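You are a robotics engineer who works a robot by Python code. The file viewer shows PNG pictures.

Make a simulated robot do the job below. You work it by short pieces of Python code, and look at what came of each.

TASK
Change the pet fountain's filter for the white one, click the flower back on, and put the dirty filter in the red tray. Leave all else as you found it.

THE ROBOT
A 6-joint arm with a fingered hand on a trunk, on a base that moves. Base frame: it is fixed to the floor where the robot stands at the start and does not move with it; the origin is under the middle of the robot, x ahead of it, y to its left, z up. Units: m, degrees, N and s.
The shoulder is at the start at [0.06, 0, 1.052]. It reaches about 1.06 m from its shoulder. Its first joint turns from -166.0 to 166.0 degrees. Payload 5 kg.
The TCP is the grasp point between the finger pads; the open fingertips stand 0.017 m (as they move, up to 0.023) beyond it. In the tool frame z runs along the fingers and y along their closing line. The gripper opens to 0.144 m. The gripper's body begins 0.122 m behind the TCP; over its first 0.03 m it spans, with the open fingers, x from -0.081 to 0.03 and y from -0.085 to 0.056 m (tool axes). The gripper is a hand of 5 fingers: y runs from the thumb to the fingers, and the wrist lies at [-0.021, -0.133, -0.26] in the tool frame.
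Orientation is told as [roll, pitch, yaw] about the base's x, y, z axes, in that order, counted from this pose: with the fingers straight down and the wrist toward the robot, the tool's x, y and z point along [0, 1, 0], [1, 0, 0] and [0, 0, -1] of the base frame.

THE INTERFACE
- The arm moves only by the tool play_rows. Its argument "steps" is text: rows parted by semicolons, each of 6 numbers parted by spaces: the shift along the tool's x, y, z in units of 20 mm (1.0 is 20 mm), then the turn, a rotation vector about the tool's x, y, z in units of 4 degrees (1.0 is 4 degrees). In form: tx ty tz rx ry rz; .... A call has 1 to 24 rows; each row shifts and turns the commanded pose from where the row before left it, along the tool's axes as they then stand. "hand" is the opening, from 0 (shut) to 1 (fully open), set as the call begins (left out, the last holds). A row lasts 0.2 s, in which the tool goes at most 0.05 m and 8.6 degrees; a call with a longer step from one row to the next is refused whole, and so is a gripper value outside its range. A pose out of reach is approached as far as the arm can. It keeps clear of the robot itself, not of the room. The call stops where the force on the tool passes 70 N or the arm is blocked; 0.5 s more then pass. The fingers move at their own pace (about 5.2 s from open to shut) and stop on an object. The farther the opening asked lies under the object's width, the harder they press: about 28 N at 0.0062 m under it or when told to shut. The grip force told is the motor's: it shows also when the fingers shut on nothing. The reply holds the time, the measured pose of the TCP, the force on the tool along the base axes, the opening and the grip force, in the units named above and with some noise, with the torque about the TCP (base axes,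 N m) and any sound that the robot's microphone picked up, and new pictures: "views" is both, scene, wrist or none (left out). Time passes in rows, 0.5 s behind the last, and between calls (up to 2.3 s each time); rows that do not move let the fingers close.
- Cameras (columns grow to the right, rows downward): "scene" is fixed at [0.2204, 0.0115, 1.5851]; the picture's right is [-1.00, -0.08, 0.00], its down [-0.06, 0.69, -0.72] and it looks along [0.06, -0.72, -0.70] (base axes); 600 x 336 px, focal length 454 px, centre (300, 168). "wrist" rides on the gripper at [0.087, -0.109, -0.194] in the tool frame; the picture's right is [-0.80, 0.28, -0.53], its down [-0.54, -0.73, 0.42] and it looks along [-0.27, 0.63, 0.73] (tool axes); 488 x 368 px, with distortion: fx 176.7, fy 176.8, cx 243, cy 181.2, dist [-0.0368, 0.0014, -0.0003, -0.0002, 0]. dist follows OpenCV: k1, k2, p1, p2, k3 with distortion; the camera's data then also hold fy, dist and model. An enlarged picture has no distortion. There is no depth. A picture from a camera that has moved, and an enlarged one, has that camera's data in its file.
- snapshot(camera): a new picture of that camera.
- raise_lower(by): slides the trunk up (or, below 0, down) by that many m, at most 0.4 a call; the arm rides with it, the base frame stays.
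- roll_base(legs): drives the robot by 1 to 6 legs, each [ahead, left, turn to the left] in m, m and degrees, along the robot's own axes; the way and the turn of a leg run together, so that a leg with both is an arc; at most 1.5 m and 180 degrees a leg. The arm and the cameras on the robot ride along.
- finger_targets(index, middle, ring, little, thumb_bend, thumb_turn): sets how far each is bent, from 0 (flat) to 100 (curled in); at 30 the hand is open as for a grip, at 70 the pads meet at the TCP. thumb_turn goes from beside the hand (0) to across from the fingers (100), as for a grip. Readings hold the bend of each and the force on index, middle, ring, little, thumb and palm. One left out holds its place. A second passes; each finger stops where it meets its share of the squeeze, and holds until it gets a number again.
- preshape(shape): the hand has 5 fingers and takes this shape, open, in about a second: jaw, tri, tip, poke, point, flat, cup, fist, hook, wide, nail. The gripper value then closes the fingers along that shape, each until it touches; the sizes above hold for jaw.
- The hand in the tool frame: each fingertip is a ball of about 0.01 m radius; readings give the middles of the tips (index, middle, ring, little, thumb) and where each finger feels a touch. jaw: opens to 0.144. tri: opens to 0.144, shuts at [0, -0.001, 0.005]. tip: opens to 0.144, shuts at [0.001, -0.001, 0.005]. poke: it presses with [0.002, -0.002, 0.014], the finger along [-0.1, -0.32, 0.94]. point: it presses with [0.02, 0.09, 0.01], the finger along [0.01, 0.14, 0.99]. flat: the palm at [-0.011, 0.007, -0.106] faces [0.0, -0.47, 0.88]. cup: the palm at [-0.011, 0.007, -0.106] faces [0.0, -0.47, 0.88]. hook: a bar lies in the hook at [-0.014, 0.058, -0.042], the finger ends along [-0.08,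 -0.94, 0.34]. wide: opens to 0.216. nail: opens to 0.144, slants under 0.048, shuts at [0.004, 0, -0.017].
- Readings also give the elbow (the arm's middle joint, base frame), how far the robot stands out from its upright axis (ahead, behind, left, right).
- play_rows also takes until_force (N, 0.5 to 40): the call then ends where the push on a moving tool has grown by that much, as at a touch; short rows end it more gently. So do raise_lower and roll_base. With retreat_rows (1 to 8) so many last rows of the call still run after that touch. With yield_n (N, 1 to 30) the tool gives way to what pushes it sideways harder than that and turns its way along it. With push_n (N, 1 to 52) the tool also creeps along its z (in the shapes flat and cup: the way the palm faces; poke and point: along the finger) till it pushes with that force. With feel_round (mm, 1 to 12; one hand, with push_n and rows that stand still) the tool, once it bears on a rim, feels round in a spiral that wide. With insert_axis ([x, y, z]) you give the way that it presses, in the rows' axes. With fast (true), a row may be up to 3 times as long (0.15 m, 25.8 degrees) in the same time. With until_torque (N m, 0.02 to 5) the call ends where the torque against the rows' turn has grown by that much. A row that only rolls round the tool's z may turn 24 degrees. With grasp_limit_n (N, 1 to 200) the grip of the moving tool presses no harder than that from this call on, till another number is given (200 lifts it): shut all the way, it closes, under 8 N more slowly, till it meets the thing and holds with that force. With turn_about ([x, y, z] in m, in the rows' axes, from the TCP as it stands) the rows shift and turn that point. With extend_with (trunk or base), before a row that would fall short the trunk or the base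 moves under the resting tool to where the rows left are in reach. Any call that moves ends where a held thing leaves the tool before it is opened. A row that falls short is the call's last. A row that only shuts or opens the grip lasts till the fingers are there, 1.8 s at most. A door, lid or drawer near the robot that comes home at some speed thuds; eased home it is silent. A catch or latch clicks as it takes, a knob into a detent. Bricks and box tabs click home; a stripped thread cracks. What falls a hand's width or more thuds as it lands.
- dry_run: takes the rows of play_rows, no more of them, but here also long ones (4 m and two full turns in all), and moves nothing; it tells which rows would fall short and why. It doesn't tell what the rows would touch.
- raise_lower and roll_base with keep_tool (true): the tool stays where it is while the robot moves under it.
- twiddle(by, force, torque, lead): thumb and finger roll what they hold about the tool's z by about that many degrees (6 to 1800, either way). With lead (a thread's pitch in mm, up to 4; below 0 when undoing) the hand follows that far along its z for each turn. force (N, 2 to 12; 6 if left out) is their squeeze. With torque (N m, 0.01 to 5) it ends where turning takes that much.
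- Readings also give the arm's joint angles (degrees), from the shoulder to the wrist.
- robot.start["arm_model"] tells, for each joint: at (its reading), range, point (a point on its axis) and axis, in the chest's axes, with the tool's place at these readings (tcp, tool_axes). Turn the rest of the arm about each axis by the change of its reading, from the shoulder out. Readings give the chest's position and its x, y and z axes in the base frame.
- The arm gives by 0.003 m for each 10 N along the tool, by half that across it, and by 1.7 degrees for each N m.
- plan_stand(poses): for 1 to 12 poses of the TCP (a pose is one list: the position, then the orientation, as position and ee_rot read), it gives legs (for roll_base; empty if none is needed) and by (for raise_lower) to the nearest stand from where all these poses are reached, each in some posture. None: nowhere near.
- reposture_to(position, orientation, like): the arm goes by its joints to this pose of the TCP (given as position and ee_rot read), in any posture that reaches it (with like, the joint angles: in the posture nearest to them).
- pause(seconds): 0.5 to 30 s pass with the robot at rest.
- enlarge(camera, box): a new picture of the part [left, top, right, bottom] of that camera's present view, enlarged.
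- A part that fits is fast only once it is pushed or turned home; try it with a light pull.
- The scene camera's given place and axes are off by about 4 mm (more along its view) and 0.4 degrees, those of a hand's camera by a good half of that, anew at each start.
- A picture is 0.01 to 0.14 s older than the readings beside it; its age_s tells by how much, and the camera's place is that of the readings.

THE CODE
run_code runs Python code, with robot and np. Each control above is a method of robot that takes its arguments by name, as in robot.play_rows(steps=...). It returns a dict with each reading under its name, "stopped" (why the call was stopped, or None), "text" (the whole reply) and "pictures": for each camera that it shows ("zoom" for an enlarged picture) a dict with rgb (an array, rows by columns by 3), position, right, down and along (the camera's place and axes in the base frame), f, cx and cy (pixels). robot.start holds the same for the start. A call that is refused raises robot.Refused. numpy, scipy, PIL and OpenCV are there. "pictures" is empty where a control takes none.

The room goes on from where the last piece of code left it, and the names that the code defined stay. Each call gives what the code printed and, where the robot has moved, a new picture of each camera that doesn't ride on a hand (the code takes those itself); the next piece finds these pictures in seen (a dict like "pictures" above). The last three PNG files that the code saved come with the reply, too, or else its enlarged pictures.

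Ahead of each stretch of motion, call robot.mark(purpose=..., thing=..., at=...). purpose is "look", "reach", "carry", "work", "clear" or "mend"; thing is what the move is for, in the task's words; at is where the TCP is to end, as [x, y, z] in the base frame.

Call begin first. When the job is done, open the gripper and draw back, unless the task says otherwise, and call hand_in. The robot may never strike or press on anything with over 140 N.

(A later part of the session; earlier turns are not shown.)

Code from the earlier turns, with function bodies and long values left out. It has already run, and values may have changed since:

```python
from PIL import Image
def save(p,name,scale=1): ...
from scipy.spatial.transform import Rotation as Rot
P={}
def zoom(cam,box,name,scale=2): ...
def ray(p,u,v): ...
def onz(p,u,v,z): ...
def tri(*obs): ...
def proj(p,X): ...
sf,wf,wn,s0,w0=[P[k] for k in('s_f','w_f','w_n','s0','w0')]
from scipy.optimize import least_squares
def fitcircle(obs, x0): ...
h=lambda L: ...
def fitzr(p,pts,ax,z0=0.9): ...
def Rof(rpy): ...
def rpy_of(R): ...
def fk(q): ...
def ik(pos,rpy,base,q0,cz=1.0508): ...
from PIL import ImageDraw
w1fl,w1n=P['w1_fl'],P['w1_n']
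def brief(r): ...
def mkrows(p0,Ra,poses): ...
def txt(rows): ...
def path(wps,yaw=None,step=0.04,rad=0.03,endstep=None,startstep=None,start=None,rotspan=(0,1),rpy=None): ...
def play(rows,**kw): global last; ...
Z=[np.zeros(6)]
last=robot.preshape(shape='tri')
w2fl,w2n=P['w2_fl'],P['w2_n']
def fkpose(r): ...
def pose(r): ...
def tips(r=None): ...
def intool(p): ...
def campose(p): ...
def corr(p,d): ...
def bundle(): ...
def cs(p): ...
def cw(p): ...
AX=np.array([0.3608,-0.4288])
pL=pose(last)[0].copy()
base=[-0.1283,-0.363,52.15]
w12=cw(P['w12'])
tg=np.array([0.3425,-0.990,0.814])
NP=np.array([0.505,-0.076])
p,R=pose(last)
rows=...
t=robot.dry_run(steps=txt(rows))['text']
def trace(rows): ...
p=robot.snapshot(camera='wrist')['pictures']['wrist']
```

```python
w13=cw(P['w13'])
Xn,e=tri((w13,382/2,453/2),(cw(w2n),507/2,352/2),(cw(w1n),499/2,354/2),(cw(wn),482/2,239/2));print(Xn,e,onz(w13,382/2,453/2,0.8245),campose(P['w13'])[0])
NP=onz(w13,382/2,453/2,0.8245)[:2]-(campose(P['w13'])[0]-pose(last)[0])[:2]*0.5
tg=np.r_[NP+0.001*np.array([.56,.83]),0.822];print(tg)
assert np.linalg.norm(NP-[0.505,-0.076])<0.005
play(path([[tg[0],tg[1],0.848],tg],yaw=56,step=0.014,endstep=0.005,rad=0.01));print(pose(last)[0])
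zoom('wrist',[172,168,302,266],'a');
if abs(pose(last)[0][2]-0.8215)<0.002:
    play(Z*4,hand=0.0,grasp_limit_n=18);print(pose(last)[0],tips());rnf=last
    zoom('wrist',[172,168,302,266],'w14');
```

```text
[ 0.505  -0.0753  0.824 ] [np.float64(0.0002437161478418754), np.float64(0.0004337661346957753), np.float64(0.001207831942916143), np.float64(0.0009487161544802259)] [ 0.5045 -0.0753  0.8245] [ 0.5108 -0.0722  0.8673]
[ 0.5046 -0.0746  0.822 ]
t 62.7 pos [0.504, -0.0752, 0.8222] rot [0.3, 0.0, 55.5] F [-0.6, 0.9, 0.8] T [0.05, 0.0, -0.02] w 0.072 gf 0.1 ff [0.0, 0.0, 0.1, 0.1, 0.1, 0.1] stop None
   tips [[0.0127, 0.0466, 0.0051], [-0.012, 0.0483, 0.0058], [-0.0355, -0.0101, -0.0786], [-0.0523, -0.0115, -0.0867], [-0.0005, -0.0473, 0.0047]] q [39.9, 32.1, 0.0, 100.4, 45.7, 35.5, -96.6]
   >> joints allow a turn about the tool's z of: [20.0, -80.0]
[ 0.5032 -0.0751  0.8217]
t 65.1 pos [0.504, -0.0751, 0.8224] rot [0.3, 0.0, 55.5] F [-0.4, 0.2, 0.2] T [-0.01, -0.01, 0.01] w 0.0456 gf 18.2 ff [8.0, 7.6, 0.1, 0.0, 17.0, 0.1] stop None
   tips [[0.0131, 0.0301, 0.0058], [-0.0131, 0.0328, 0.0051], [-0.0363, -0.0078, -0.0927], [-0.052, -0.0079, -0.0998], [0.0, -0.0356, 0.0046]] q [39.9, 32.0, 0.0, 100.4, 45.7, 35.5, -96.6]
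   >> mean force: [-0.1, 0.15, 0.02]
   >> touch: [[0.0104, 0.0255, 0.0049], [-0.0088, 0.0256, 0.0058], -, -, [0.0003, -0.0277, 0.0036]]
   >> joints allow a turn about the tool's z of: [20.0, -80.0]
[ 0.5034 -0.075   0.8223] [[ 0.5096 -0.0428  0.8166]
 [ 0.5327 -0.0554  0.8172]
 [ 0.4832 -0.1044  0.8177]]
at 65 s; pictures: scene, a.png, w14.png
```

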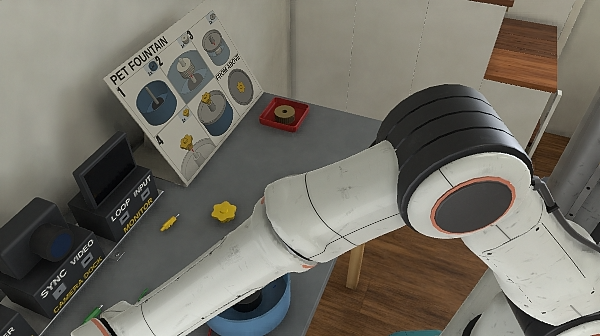

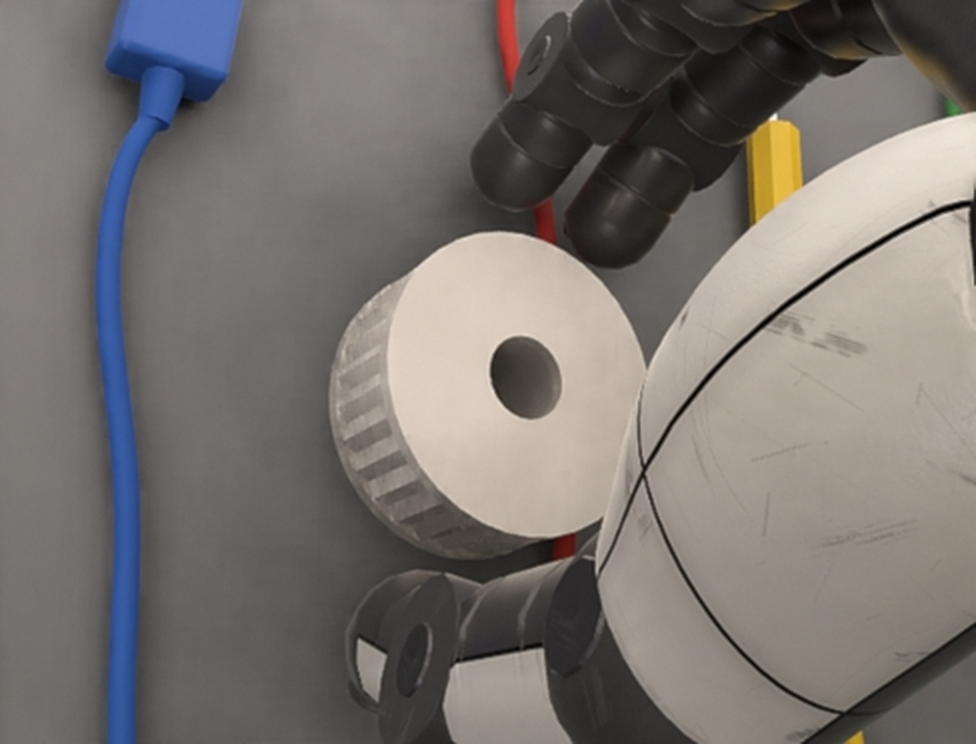

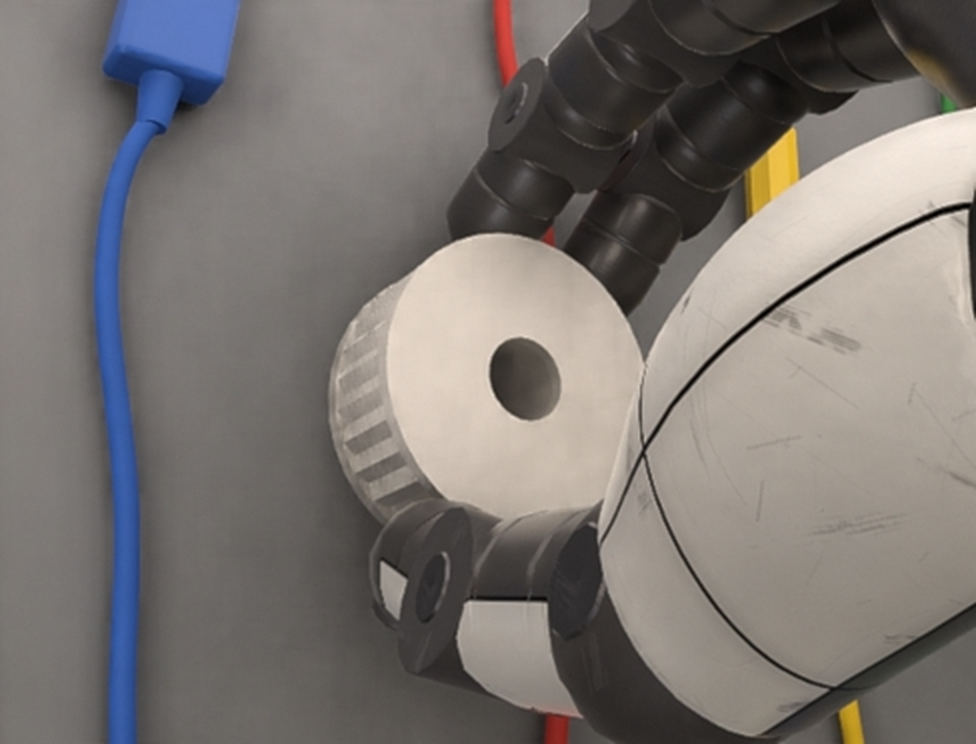

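```python
def tool_pt(k,u,v,z): return onz(cw(intool(P[k])),u/2,v/2,z)
hn=tool_pt('w14',525,378,-0.002);print(hn,tool_pt('w11',518,387,-0.004))
p,_=pose(last);tg=AX-(Rof([0,0,25])@hn)[:2]
robot.mark(purpose='carry',thing='white filter',at=[float(tg[0]),float(tg[1]),0.861])
play(path([[p[0],p[1],0.93],[0.42,-0.29,0.985],[tg[0],tg[1],0.985],[tg[0],tg[1],0.953]],yaw=25,rad=0.06,startstep=0.01,endstep=0.005,rotspan=(0.25,0.92)));print(pose(last)[0])
zoom('scene',[172,215,312,336],'s15');zoom('wrist',[172,168,302,266],'w15');r15=last
```

```text
[-0.001   0.0003 -0.002 ] [ 0.0007 -0.0031 -0.004 ]
t 69.1 pos [0.3602, -0.4318, 0.9506] rot [-0.1, -0.4, 25.5] F [-1.2, 0.6, -0.1] T [-0.01, 0.0, 0.03] w 0.0457 gf 17.9 ff [8.0, 7.6, 0.0, 0.0, 17.1, 0.1] stop None
   tips [[0.0132, 0.0308, 0.0048], [-0.0131, 0.0328, 0.0051], [-0.0347, -0.007, -0.0927], [-0.052, -0.0079, -0.0998], [0.0, -0.0356, 0.0046]] q [81.7, -1.9, 0.0, 125.8, 33.9, 49.9, -100.0]
   >> touch: [[0.0102, 0.0249, 0.0047], [-0.0094, 0.0261, 0.0047], -, -, [0.0, -0.0268, 0.0039]]
   >> joints allow a turn about the tool's z of: [20.0, -80.0]
[ 0.3595 -0.4305  0.9506]
at 69 s; pictures: scene, s15.png, w15.png
```

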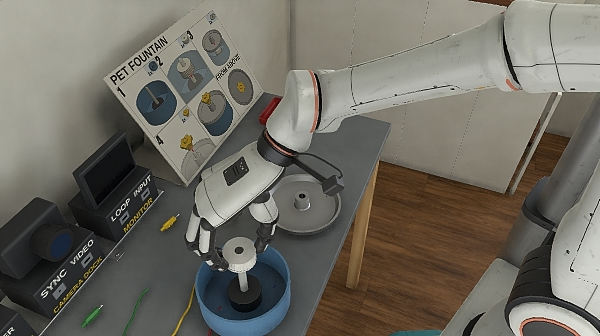

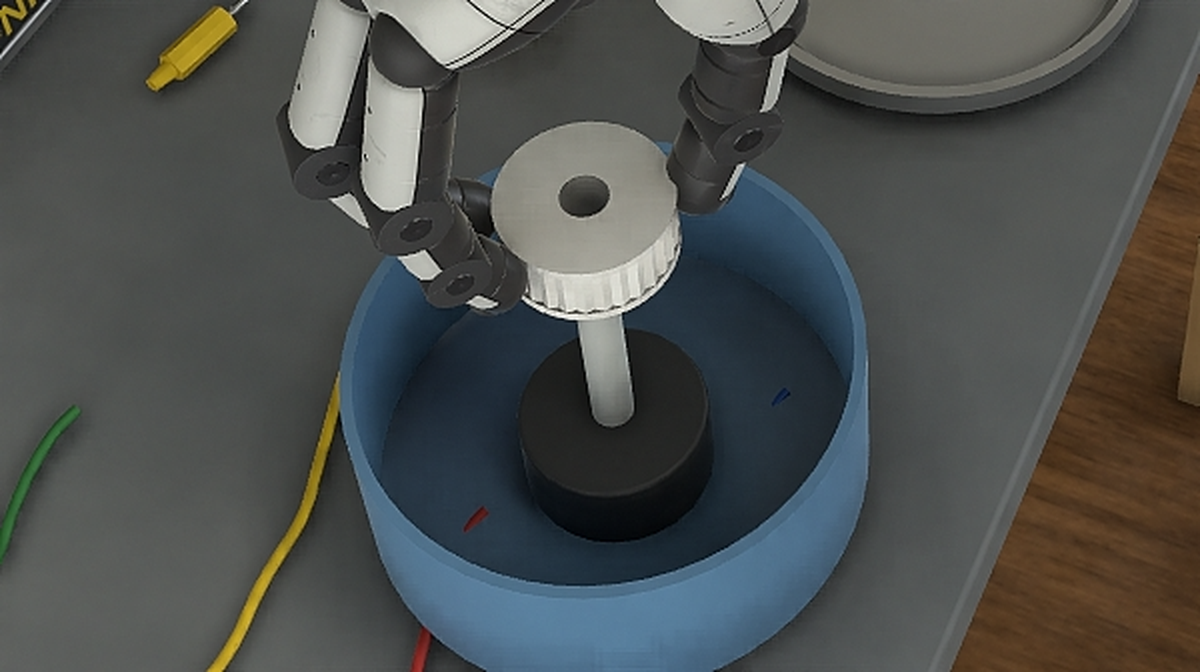

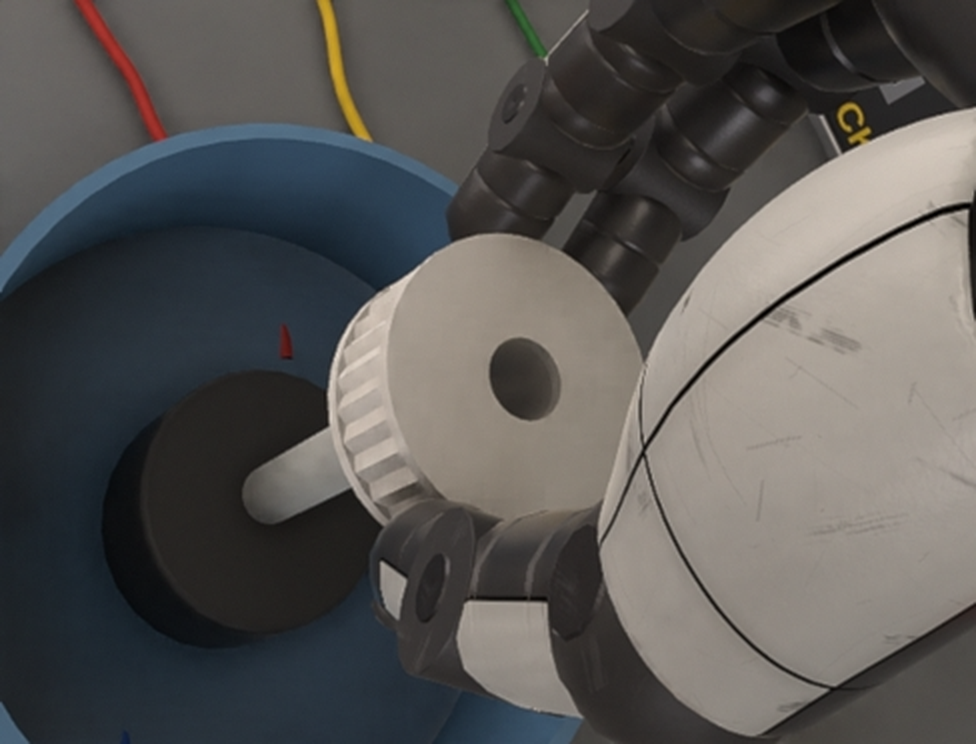

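```python
s15,w15=cs(P['s15']),cw(P['w15'])
H,e=tri((s15,584/2,196/2),(w15,524/2,379/2));print('white hole',H,e)
print('brown hole before',tri((cs(P['s11']),580/2,206/2),(cw(P['w11']),518/2,387/2)))
print('stem base',fitcircle([(s15,h([(612,427),(593,413),(634,407),(627,422)])),(w15,h([(242,494),(268,524),(249,474),(250,516)]))],[.36,-.43,.84,.007]))
print('stem base before',fitcircle([(s15,h([(612,427),(593,413),(634,407),(627,422)])),(cw(P['w11']),h([(244,511),(271,541),(251,491),(252,533)]))],[.36,-.43,.84,.007]))
p,R=pose(last);print('kin',p+R@hn,campose(P['w15'])[0])
print(proj(s15,np.r_[AX,0.9526])*2,proj(w15,np.r_[AX,0.9526])*2,proj(w15,np.r_[AX,0.839])*2,proj(s15,np.r_[AX,0.918])*2)
```

```text
white hole [ 0.3608 -0.433   0.9524] [np.float64(9.522016012138589e-05), np.float64(9.52201601214375e-05)]
brown hole before (array([ 0.3614, -0.4293,  0.9525]), [np.float64(1.0557410759840554e-07), np.float64(1.0557410764681843e-07)])
stem base (array([ 0.3612, -0.4298,  0.8367,  0.007 ]), np.float64(0.0002))
stem base before (array([ 0.3612, -0.4296,  0.8371,  0.0069]), np.float64(0.0001))
kin [ 0.3601 -0.4313  0.9526] [ 0.3603 -0.4322  0.9504]
[[581.4738 207.1828]] [[511.3254 359.9191]] [[268.6292 490.3352]] [[592.0029 272.5691]]
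at 69 s; pictures: none, as the robot has not moved
```

```python
p,R=pose(last)
Rt=Rof([0.15,-0.1,25.3])
d=np.array([0.0001,0.0022,-0.007])
play(mkrows(p,R,[(p+d*np.array([1,1,.5]),Rt),(p+d,Rt)]));print(pose(last)[0])
zoom('scene',[172,215,312,336],'s16');zoom('wrist',[172,168,302,266],'w16');
z=pose(last)[0][2]+0.002
print(proj(cs(P['s16']),[0.3609,-0.4295,z])*2)
```

```text
t 69.8 pos [0.3596, -0.4282, 0.9442] rot [0.1, 0.2, 25.0] F [0.7, 0.3, -1.0] T [0.03, -0.02, 0.03] w 0.0457 gf 18.2 ff [8.0, 7.6, 0.0, 0.0, 17.1, 0.0] stop None
   tips [[0.0132, 0.0308, 0.0048], [-0.0131, 0.0328, 0.0051], [-0.0347, -0.007, -0.0927], [-0.052, -0.0079, -0.0998], [0.0, -0.0356, 0.0046]] q [81.0, -1.4, 0.0, 126.1, 34.1, 48.6, -98.8]
   >> touch: [[0.0098, 0.0248, 0.0049], [-0.009, 0.0262, 0.0052], -, -, [0.0002, -0.0271, 0.0036]]
   >> joints allow a turn about the tool's z of: [20.0, -80.0]
[ 0.3596 -0.4274  0.9442]
[[583.5456 217.6406]]
at 70 s; pictures: scene, s16.png, w16.png
```

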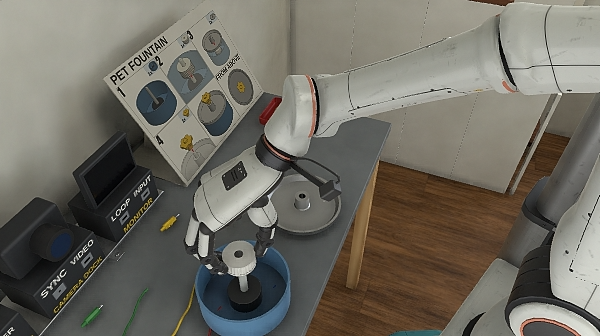

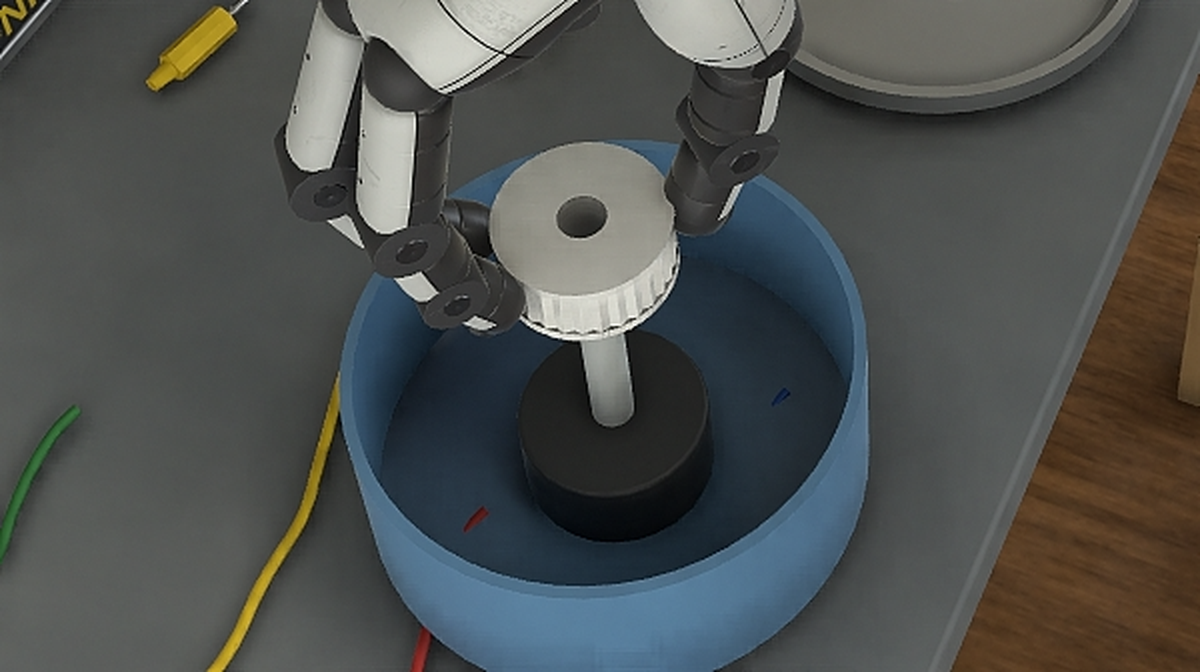

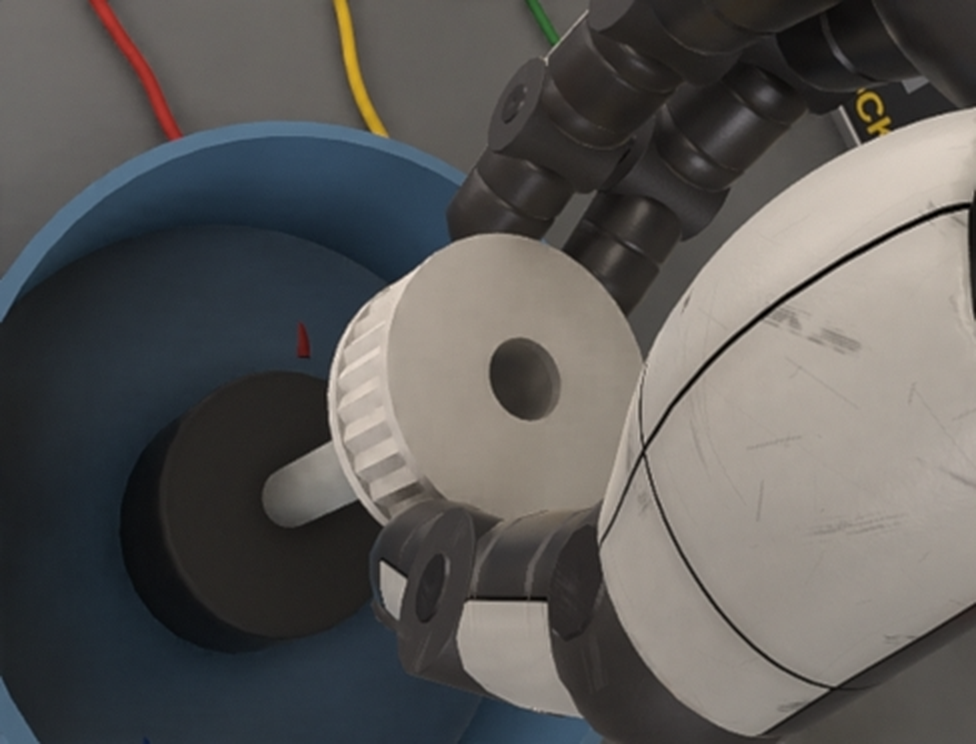

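```python
p,R=pose(last)
dz=[0.003,0.006,0.009,0.012]+list(np.arange(0.017,0.0921,0.005))
play(mkrows(p,Rof([0,0,25]),[(p-[0,0,z],Rof([0,0,25])) for z in dz]),until_force=4);print(pose(last)[0])
zoom('scene',[192,255,292,311],'s17');zoom('wrist',[172,168,302,266],'w17');
```

```text
t 74.4 pos [0.3603, -0.4274, 0.8585] rot [0.1, 0.2, 25.0] F [-0.9, -1.7, 0.6] T [0.0, 0.0, -0.01] w 0.0464 gf 18.2 ff [8.0, 7.9, 0.1, 0.0, 18.6, 0.0] stop stopped in row 20: the force on the tool changed by as much as was asked; the commanded pose now lies on the row's line, as far along as the tool got
   tips [[0.0132, 0.0308, 0.0048], [-0.0131, 0.0328, 0.0051], [-0.0362, -0.006, -0.093], [-0.0524, -0.0078, -0.0997], [0.0016, -0.0368, 0.0032]] q [80.9, 7.4, 0.0, 130.3, 50.3, 39.3, -113.3]
   >> touch: [[0.0098, 0.0237, 0.005], [-0.0093, 0.0262, 0.005], -, -, [0.0005, -0.0268, 0.0043]]
   >> joints allow a turn about the tool's z of: [30.0, -80.0]
   >> stopped in row 20: the force on the tool changed by as much as was asked; the commanded pose now lies on the row's line, as far along as the tool got
[ 0.3599 -0.4267  0.8591]
at 74 s; pictures: scene, s17.png, w17.png
```

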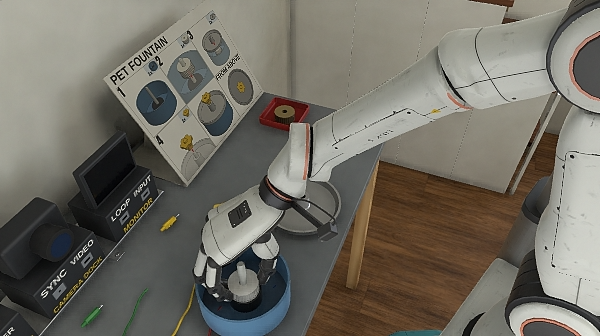

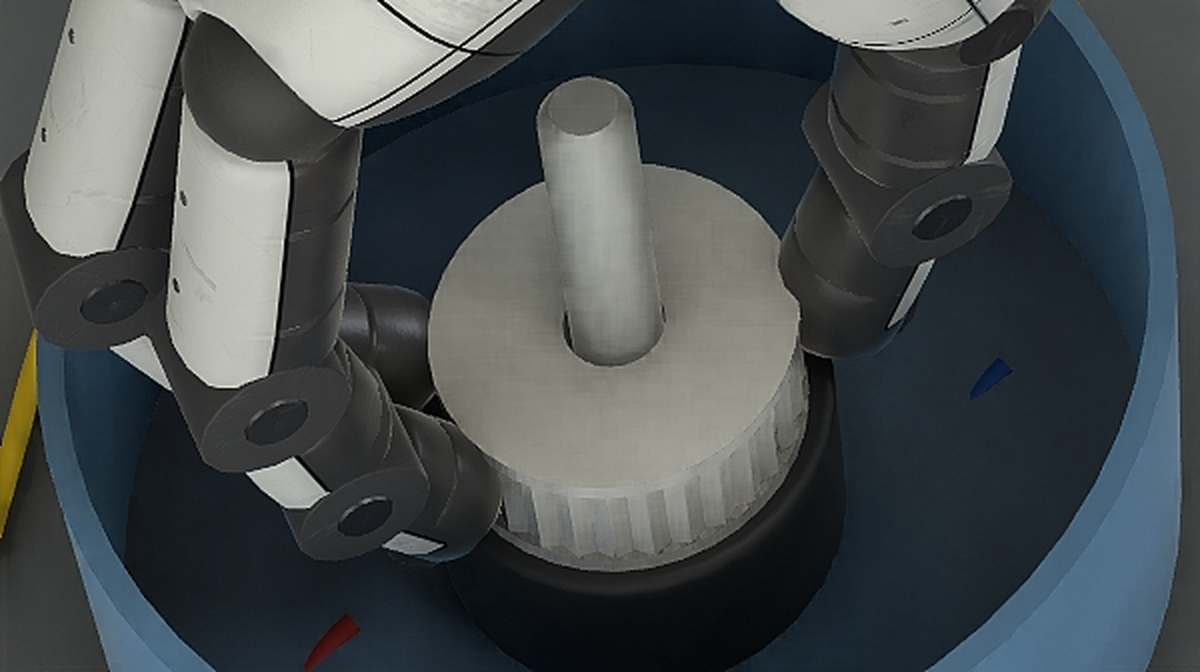

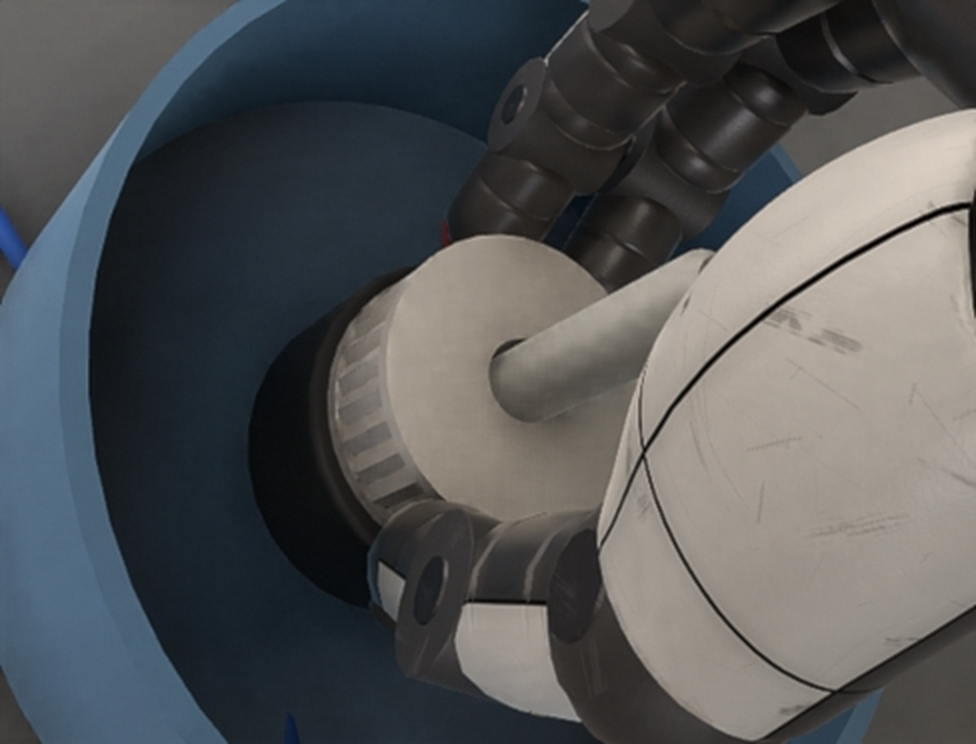

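```python
print(onz(cs(P['s_lp']),603/2,264/2,0.8337),pL)
p,R=pose(last)
robot.mark(purpose='clear',thing='white filter',at=[float(p[0]),float(p[1]),0.96])
play(Z*2,hand=0.45)
LG=np.array([0.2695,-0.6712])
robot.mark(purpose='reach',thing='fountain lid',at=[float(LG[0]),float(LG[1]),0.828])
play(path([[p[0],p[1],0.985],[LG[0],LG[1],0.955],[LG[0],LG[1],0.868]],yaw=56,rad=0.045,startstep=0.01,endstep=0.008,rotspan=(0.2,0.85)));print(pose(last)[0])
zoom('scene',[192,255,292,311],'s18');zoom('wrist',[182,178,292,261],'w18');
```

```text
[ 0.2718 -0.6727  0.8337] [ 0.2688 -0.6709  0.8277]
t 76.1 pos [0.3609, -0.4274, 0.8591] rot [0.1, 0.2, 25.0] F [-0.7, 0.3, -0.7] T [0.0, -0.05, 0.01] w 0.0652 gf 0.1 ff [0.1, 0.0, 0.0, 0.0, 0.0, 0.0] stop None
   tips [[0.0121, 0.042, 0.0061], [-0.0131, 0.0423, 0.0049], [-0.0358, -0.0087, -0.0797], [-0.0523, -0.011, -0.0893], [-0.0001, -0.0435, 0.0045]] q [80.9, 7.5, 0.0, 130.2, 50.4, 39.3, -113.3]
   >> mean force: [-0.19, -0.45, 0.11]
   >> joints allow a turn about the tool's z of: [30.0, -80.0]
t 79.5 pos [0.2679, -0.6724, 0.8691] rot [0.1, 0.1, 56.0] F [0.3, 0.3, 0.7] T [0.01, 0.05, 0.02] w 0.0653 gf 0.0 ff [0.1, 0.1, 0.0, 0.0, 0.0, 0.1] stop None
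   tips [[0.012, 0.0433, 0.0064], [-0.0131, 0.0423, 0.0049], [-0.0359, -0.0104, -0.0788], [-0.0523, -0.0125, -0.0865], [-0.0001, -0.0435, 0.0045]] q [109.7, 29.9, 0.0, 95.9, 9.0, 88.2, -155.2]
   >> joints allow a turn about the tool's z of: [90.0, -20.0]
[ 0.2677 -0.6716  0.8692]
at 80 s; pictures: scene, s18.png, w18.png
```

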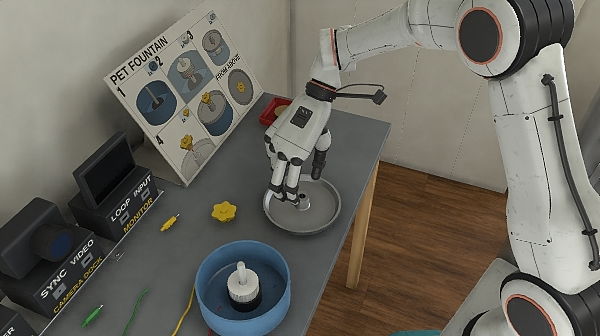

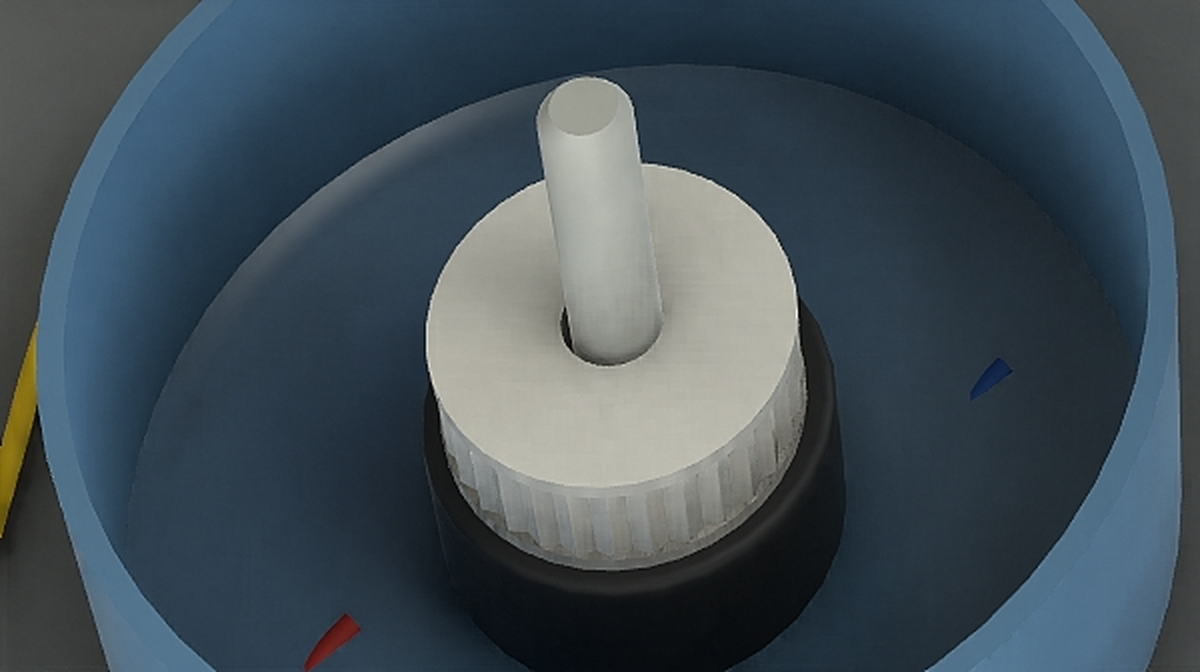

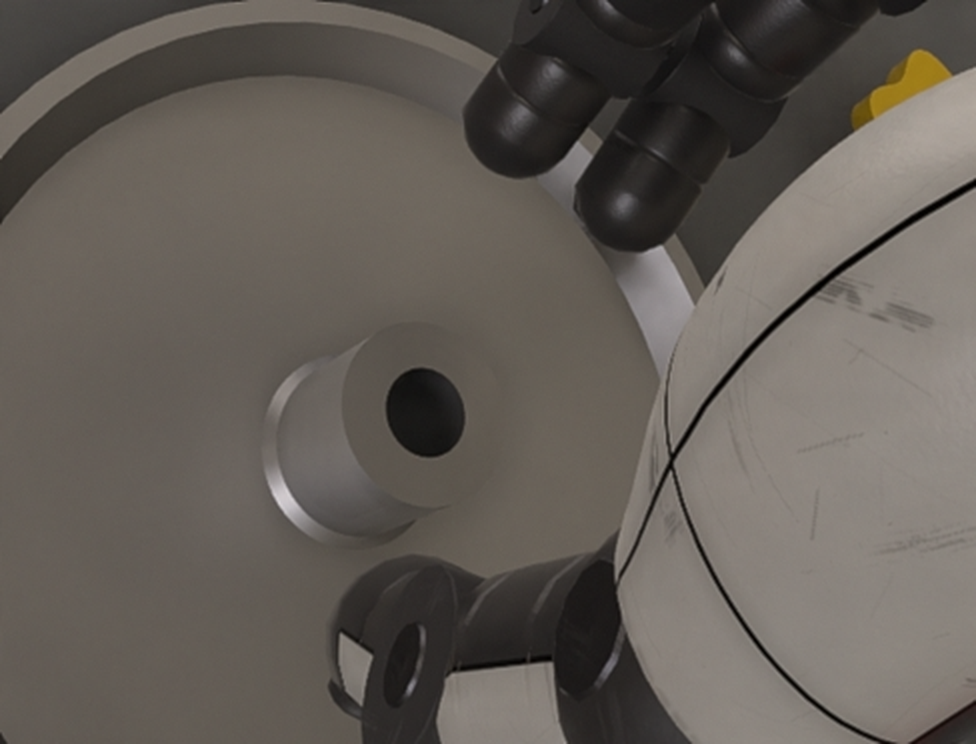

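```python
print(tri((cw(P['w18']),425/2,412/2),(cs(P['s_lp']),603/2,264/2)))
play(path([[0.2693,-0.6715,0.8282]],yaw=56,step=0.014,endstep=0.005),hand=0.33);print(pose(last)[0])
play(Z*4,hand=0.0,grasp_limit_n=22);print(pose(last)[0]);rl2=last
zoom('wrist',[182,178,292,261],'w19');
assert 0.02<last['width']<0.028 and min(last['finger forces'][i] for i in(0,1,4))>5
p,_=pose(last);dzl=p[2]-pL[2]
robot.mark(purpose='carry',thing='fountain lid',at=[0.3595,-0.429,0.894])
play(path([[p[0],p[1],0.985],[0.3592,-0.4295,0.99],[0.3592,-0.4295,0.958+dzl]],yaw=56,rad=0.05,startstep=0.008,endstep=0.005,step=0.035));print(pose(last)[0])
zoom('scene',[160,200,330,336],'s20');zoom('wrist',[182,178,292,261],'w20');
```

```text
(array([ 0.2718, -0.6725,  0.8339]), [np.float64(4.926187915245555e-05), np.float64(4.926187915248986e-05)])
t 80.8 pos [0.271, -0.6715, 0.8263] rot [0.1, -0.4, 56.0] F [0.2, 0.6, -0.1] T [-0.04, -0.02, -0.02] w 0.0466 gf 0.0 ff [0.1, 0.0, 0.0, 0.0, 0.0, 0.0] stop None
   tips [[0.0119, 0.0334, 0.0064], [-0.0128, 0.0329, 0.0051], [-0.0348, -0.0105, -0.0789], [-0.0516, -0.0115, -0.0891], [-0.0001, -0.0319, 0.004]] q [109.6, 34.2, 0.0, 96.2, 12.0, 83.8, -156.3]
   >> joints allow a turn about the tool's z of: [190.0, -20.0]
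[ 0.2712 -0.6712  0.8262]
t 83.0 pos [0.2718, -0.6732, 0.8274] rot [0.0, -0.4, 56.0] F [0.0, 0.5, -0.5] T [0.02, -0.03, -0.02] w 0.0209 gf 15.3 ff [9.4, 5.9, 0.0, 0.1, 14.4, 0.0] stop None
   tips [[0.0132, 0.0192, 0.0063], [-0.0125, 0.0173, 0.0056], [-0.0355, -0.0095, -0.0901], [-0.0521, -0.0094, -0.0984], [0.0005, -0.0252, 0.004]] q [109.6, 34.2, 0.0, 96.1, 12.0, 83.8, -156.4]
   >> mean force: [0.12, 0.07, 0.15]
   >> touch: [[0.0103, 0.0132, 0.0058], [-0.0068, 0.0121, 0.0043], -, -, [0.0005, -0.0164, 0.004]]
   >> joints allow a turn about the tool's z of: [190.0, -20.0]
[ 0.2718 -0.6724  0.827 ]
t 86.4 pos [0.3585, -0.4299, 0.9549] rot [0.1, 0.0, 56.0] F [-0.2, 0.3, -0.9] T [0.01, 0.01, 0.0] w 0.0204 gf 22.0 ff [14.3, 8.2, 0.0, 0.1, 19.5, 0.1] stop None
   tips [[0.0113, 0.0206, 0.0062], [-0.013, 0.0172, 0.0053], [-0.035, -0.0066, -0.0933], [-0.0534, -0.0069, -0.0999], [-0.0003, -0.024, 0.0034]] q [83.1, 8.2, 0.0, 113.1, 21.0, 75.2, -128.9]
   >> touch: [[0.0098, 0.013, 0.0063], [-0.007, 0.0129, 0.0049], -, -, [0.0004, -0.0162, 0.0049]]
   >> joints allow a turn about the tool's z of: [50.0, -50.0]
[ 0.3587 -0.4292  0.9556]
at 86 s; pictures: scene, w19.png, s20.png, w20.png
```

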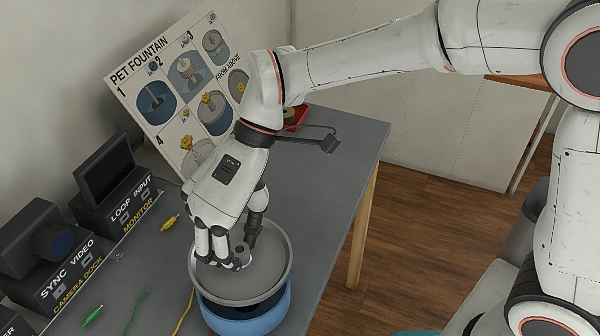

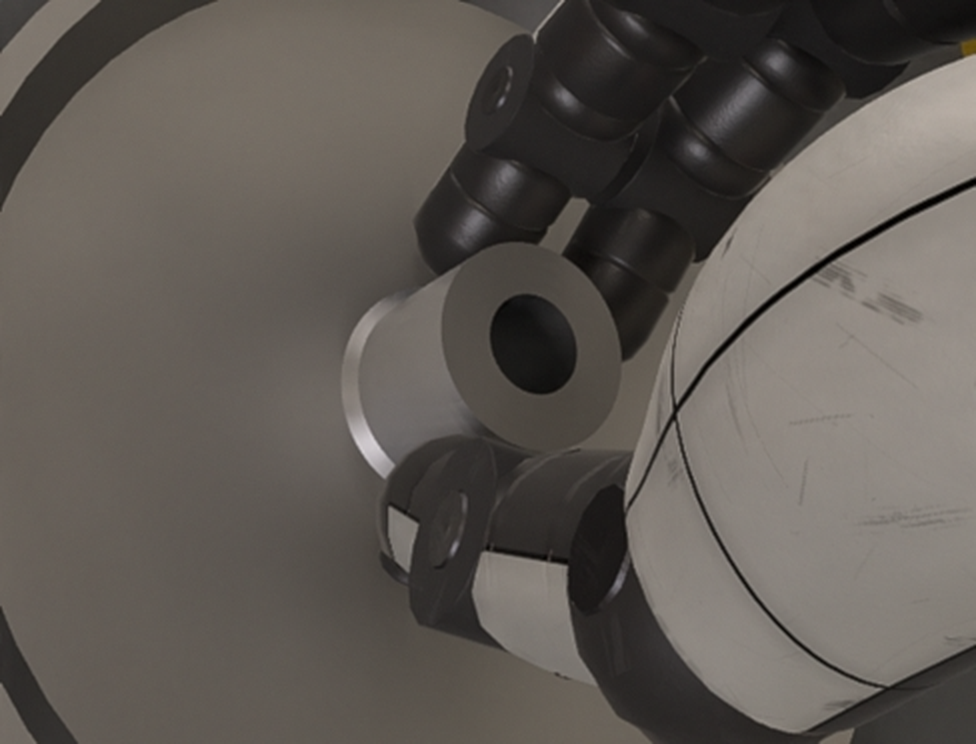

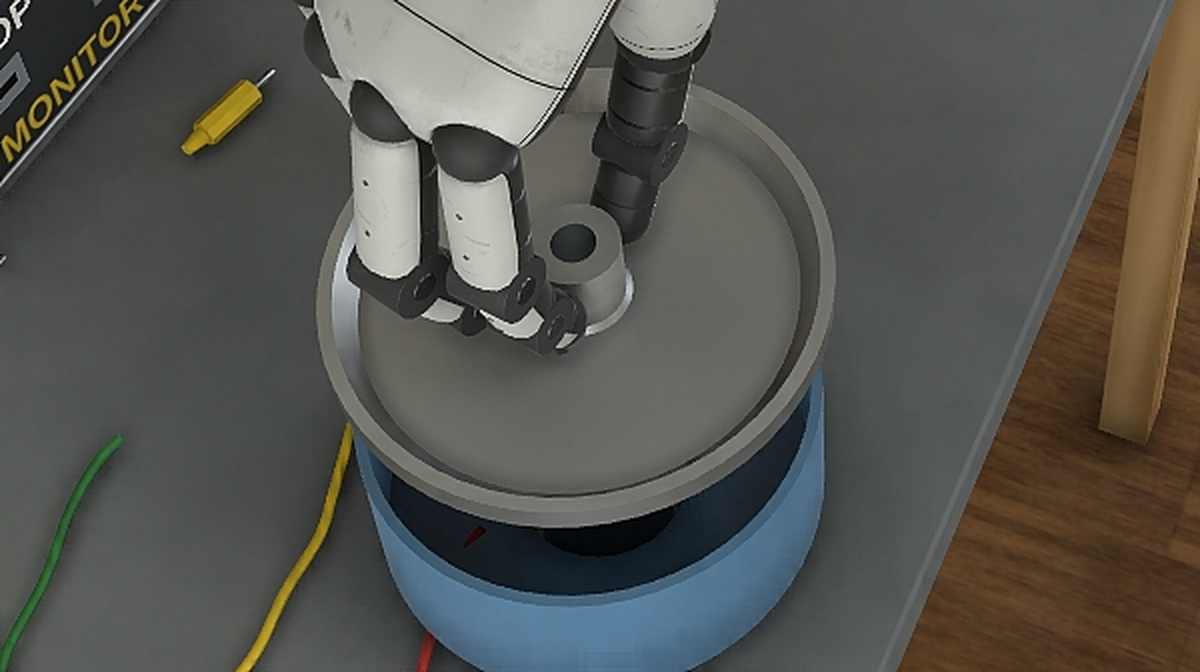

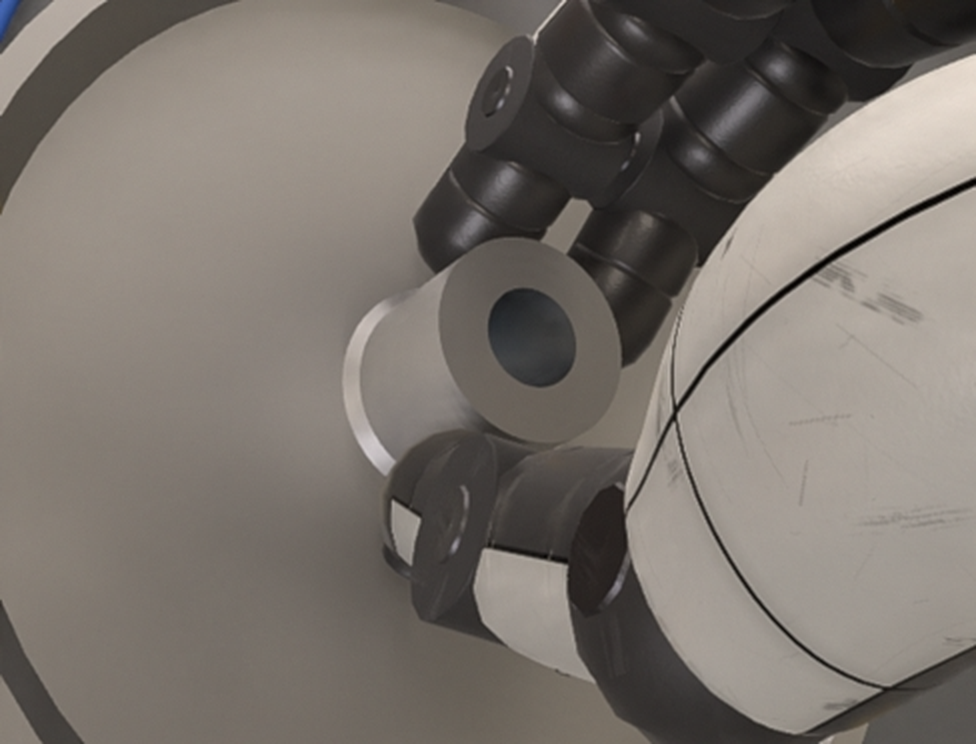

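```python
s20,w20=cs(P['s20']),cw(P['w20'])
H,e=tri((s20,573/2,242/2),(w20,532/2,337/2));print('hole top',H,e)
zoom('wrist',[160,155,300,305],'w20b');zoom('scene',[175,212,305,312],'s20b')
print('rim at start',fitzr(cs(sf),h([(620,47),(289,340),(906,290),(560,583)]),np.array([0.3608,-0.4294])),fitzr(cs(sf),h([(620,61),(306,340),(888,290),(560,563)]),np.array([0.3608,-0.4294])))
def circ(c,r,n=np.array([0,0,1.]),N=120):
    a=np.cross([0,1,0],n);a/=np.linalg.norm(a);b=np.cross(n,a);t=np.linspace(0,2*np.pi,N)
    return np.array(c)+r*(np.outer(np.cos(t),a)+np.outer(np.sin(t),b))
def overlay(p,curves,name):
    im=Image.fromarray(p['rgb']);im=im.resize((im.width*2,im.height*2),Image.LANCZOS);d=ImageDraw.Draw(im)
    for C in curves:
        for u,v in proj(p,C)*2:d.ellipse([u-1,v-1,u+1,v+1],fill='red')
    im.save(name)
cur=[circ(H,.0078,N=24),circ(H,.016,N=36),circ(H-[0,0,.0172],.0885),circ(H-[0,0,.029],.018,N=36)]
overlay(cs(P['s20b']),cur,'a.png');overlay(cw(P['w20b']),cur,'b.png')
H0=np.array([0.3608,-0.4294,0.9]);overlay(cs(sf),[c-H+H0 for c in cur],'c.png')
```

```text
hole top [ 0.3591 -0.4292  0.9625] [np.float64(0.0008094703257615169), np.float64(0.0008094703257614185)]
rim at start (array([0.8821, 0.0882]), np.float64(0.0003)) (array([0.8824, 0.0829]), np.float64(0.0003))
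at 86 s; pictures: a.png, b.png, c.png
```

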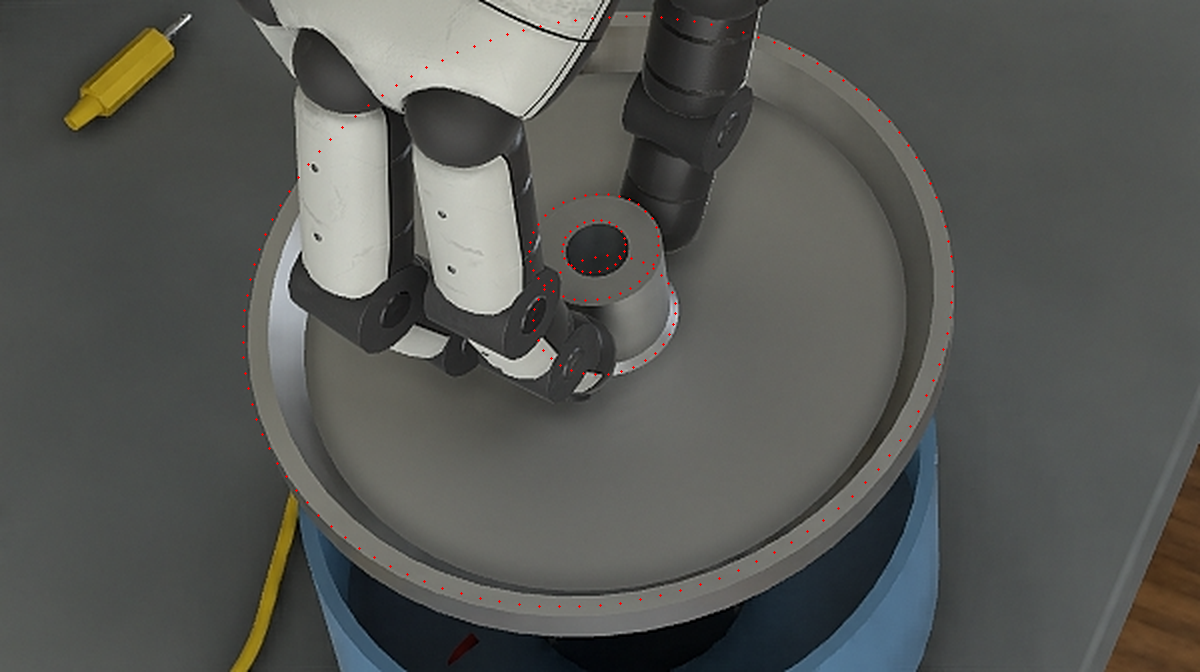

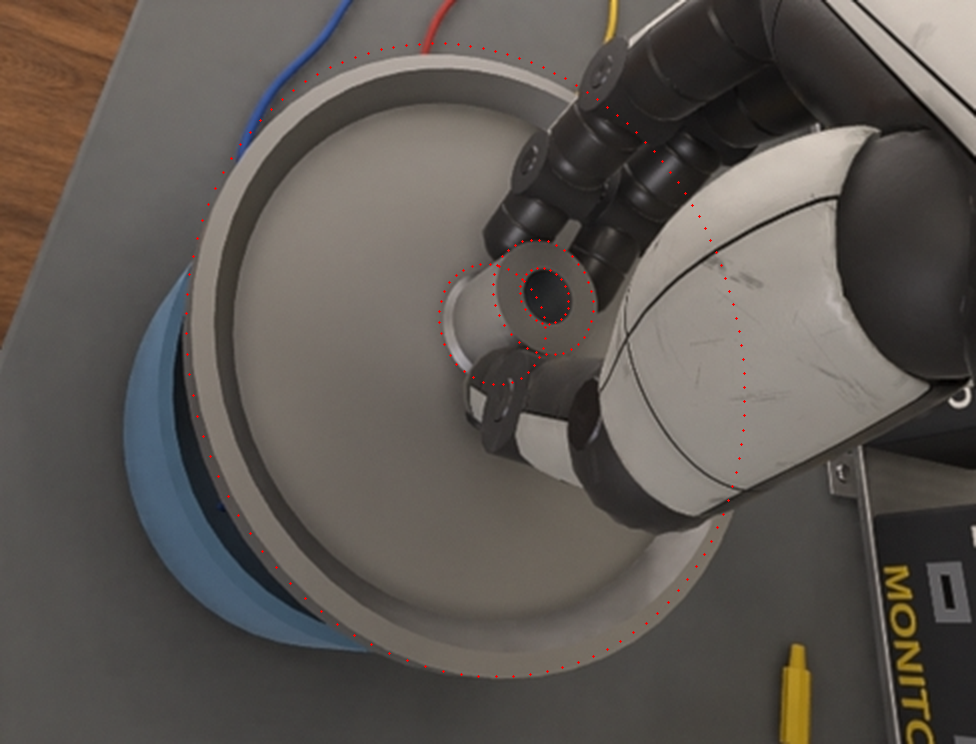

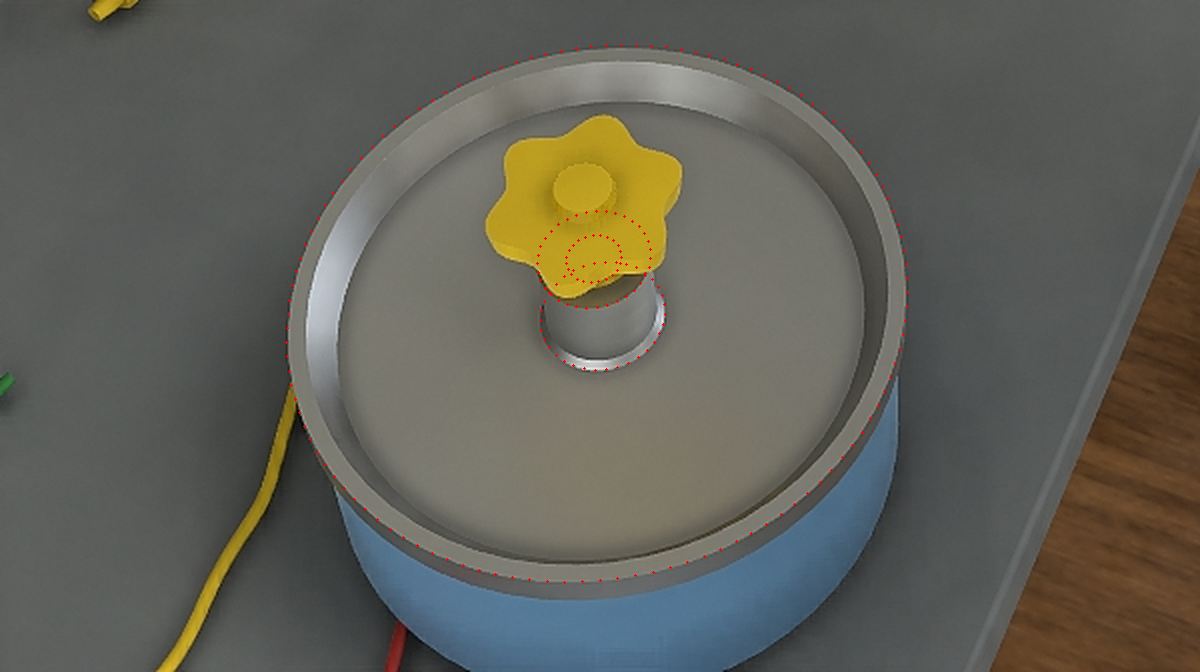

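```python
def onplane(p,u,v,c,n):
    o,d=ray(p,u,v);return o+d*((c-o)@n)/(d@n)
def fitpose(feats,c0):
    def res(q):
        n=np.r_[q[3:5],1];n/=np.linalg.norm(n);o=[]
        for p,dz,r,pts in feats:
            c=q[:3]+n*dz
            for u,v in pts:
                Xp=onplane(p,u/2,v/2,c,n)-c
                o+=list(Xp[:2]*1.5) if r==0 else [np.linalg.norm(Xp)-r]
        return np.array(o)
    s=least_squares(res,np.r_[c0,0,0]);n=np.r_[s.x[3:5],1];return s.x[:3],n/np.linalg.norm(n),s.fun*1000
sb,wb=cs(P['s20b']),cw(P['w20b'])
F=[(sb,-.0178,.0882,[(248,340),(954,280),(570,614),(620,13)]),(sb,-.0178,.0829,[(268,340),(934,280),(570,594),(620,25)]),(sb,0,0,[(597,249)]),
(wb,-.0178,.0882,[(430,54),(505,678),(732,520)]),(wb,-.0178,.0829,[(430,70),(215,330),(500,652)]),(w20,0,0,[(532,337)]),(w20,-.029,.0178,[(342,380),(365,452),(375,307)])]
c,n,res=fitpose(F,H);print(c,np.degrees(n[:2]),res.round(1));print('mouth',c-n*0.033)
c2,n2,res=fitpose(F[:3],H);print(c2,np.degrees(n2[:2]),c2-n2*.033)
c3,n3,res=fitpose(F[3:],H);print(c3,np.degrees(n3[:2]),c3-n3*.033)
```

```text
[ 0.3592 -0.4291  0.9621] [-0.8791  2.4829] [-0.9  0.9  0.2 -1.5 -0.5  1.2  0.5 -0.3 -1.2  0.4 -0.  -0.   1.2 -0.6 -0.9  0.1  1.6 -0.4 -0.6 -0.6 -0.5]
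mouth [ 0.3597 -0.4305  0.9291]
[ 0.3582 -0.428   0.9633] [-0.428   2.0723] [ 0.3584 -0.4292  0.9303]
[ 0.3599 -0.4294  0.9626] [-0.747   2.6662] [ 0.3603 -0.4309  0.9296]
at 86 s; pictures: none, as the robot has not moved
```

```python
p,R=pose(last)
n=np.array([np.radians(-0.65),np.radians(2.3),1]);n/=np.linalg.norm(n)
D=Rot.from_rotvec(np.cross(n,[0,0,1])).as_matrix()
m=np.array([0.3594,-0.4302,0.9295]);mt=np.array([0.3605,-0.4295,0.9235])
pt=mt+D@(p-m);Rt=D@R;print(pt-p,rpy_of(Rt))
play(mkrows(p,R,[(pt+[0,0,0.003],Rt),(pt,Rt)]));print(pose(last)[0])
zoom('wrist',[160,155,300,305],'w21');zoom('scene',[175,212,305,312],'s21')
H1=np.array([0.3608,-0.4294,pose(last)[0][2]+0.007]);cur1=[c-H+H1 for c in cur]
overlay(cs(P['s21']),cur1,'s21.png');overlay(cw(P['w21']),cur1,'w21.png')
```

```text
[ 0.0014 -0.0003 -0.006 ] [ 1.9252 -1.523  55.9333]
t 87.3 pos [0.3596, -0.43, 0.9521] rot [1.8, -1.3, 56.0] F [0.1, -0.4, -1.5] T [-0.02, -0.02, 0.01] w 0.0209 gf 21.8 ff [14.9, 7.4, 0.0, 0.0, 20.1, 0.0] stop None
   tips [[0.0125, 0.0187, 0.0063], [-0.013, 0.0172, 0.0053], [-0.035, -0.0066, -0.0933], [-0.0534, -0.0069, -0.0999], [-0.0003, -0.024, 0.0034]] q [83.8, 10.1, 0.0, 112.1, 21.4, 76.9, -130.2]
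   >> touch: [[0.0097, 0.013, 0.0054], [-0.007, 0.0126, 0.0048], -, -, [0.0002, -0.0158, 0.0048]]
   >> joints allow a turn about the tool's z of: [60.0, -40.0]
[ 0.3599 -0.4296  0.9515]
at 87 s; pictures: scene, s21.png, w21.png
```

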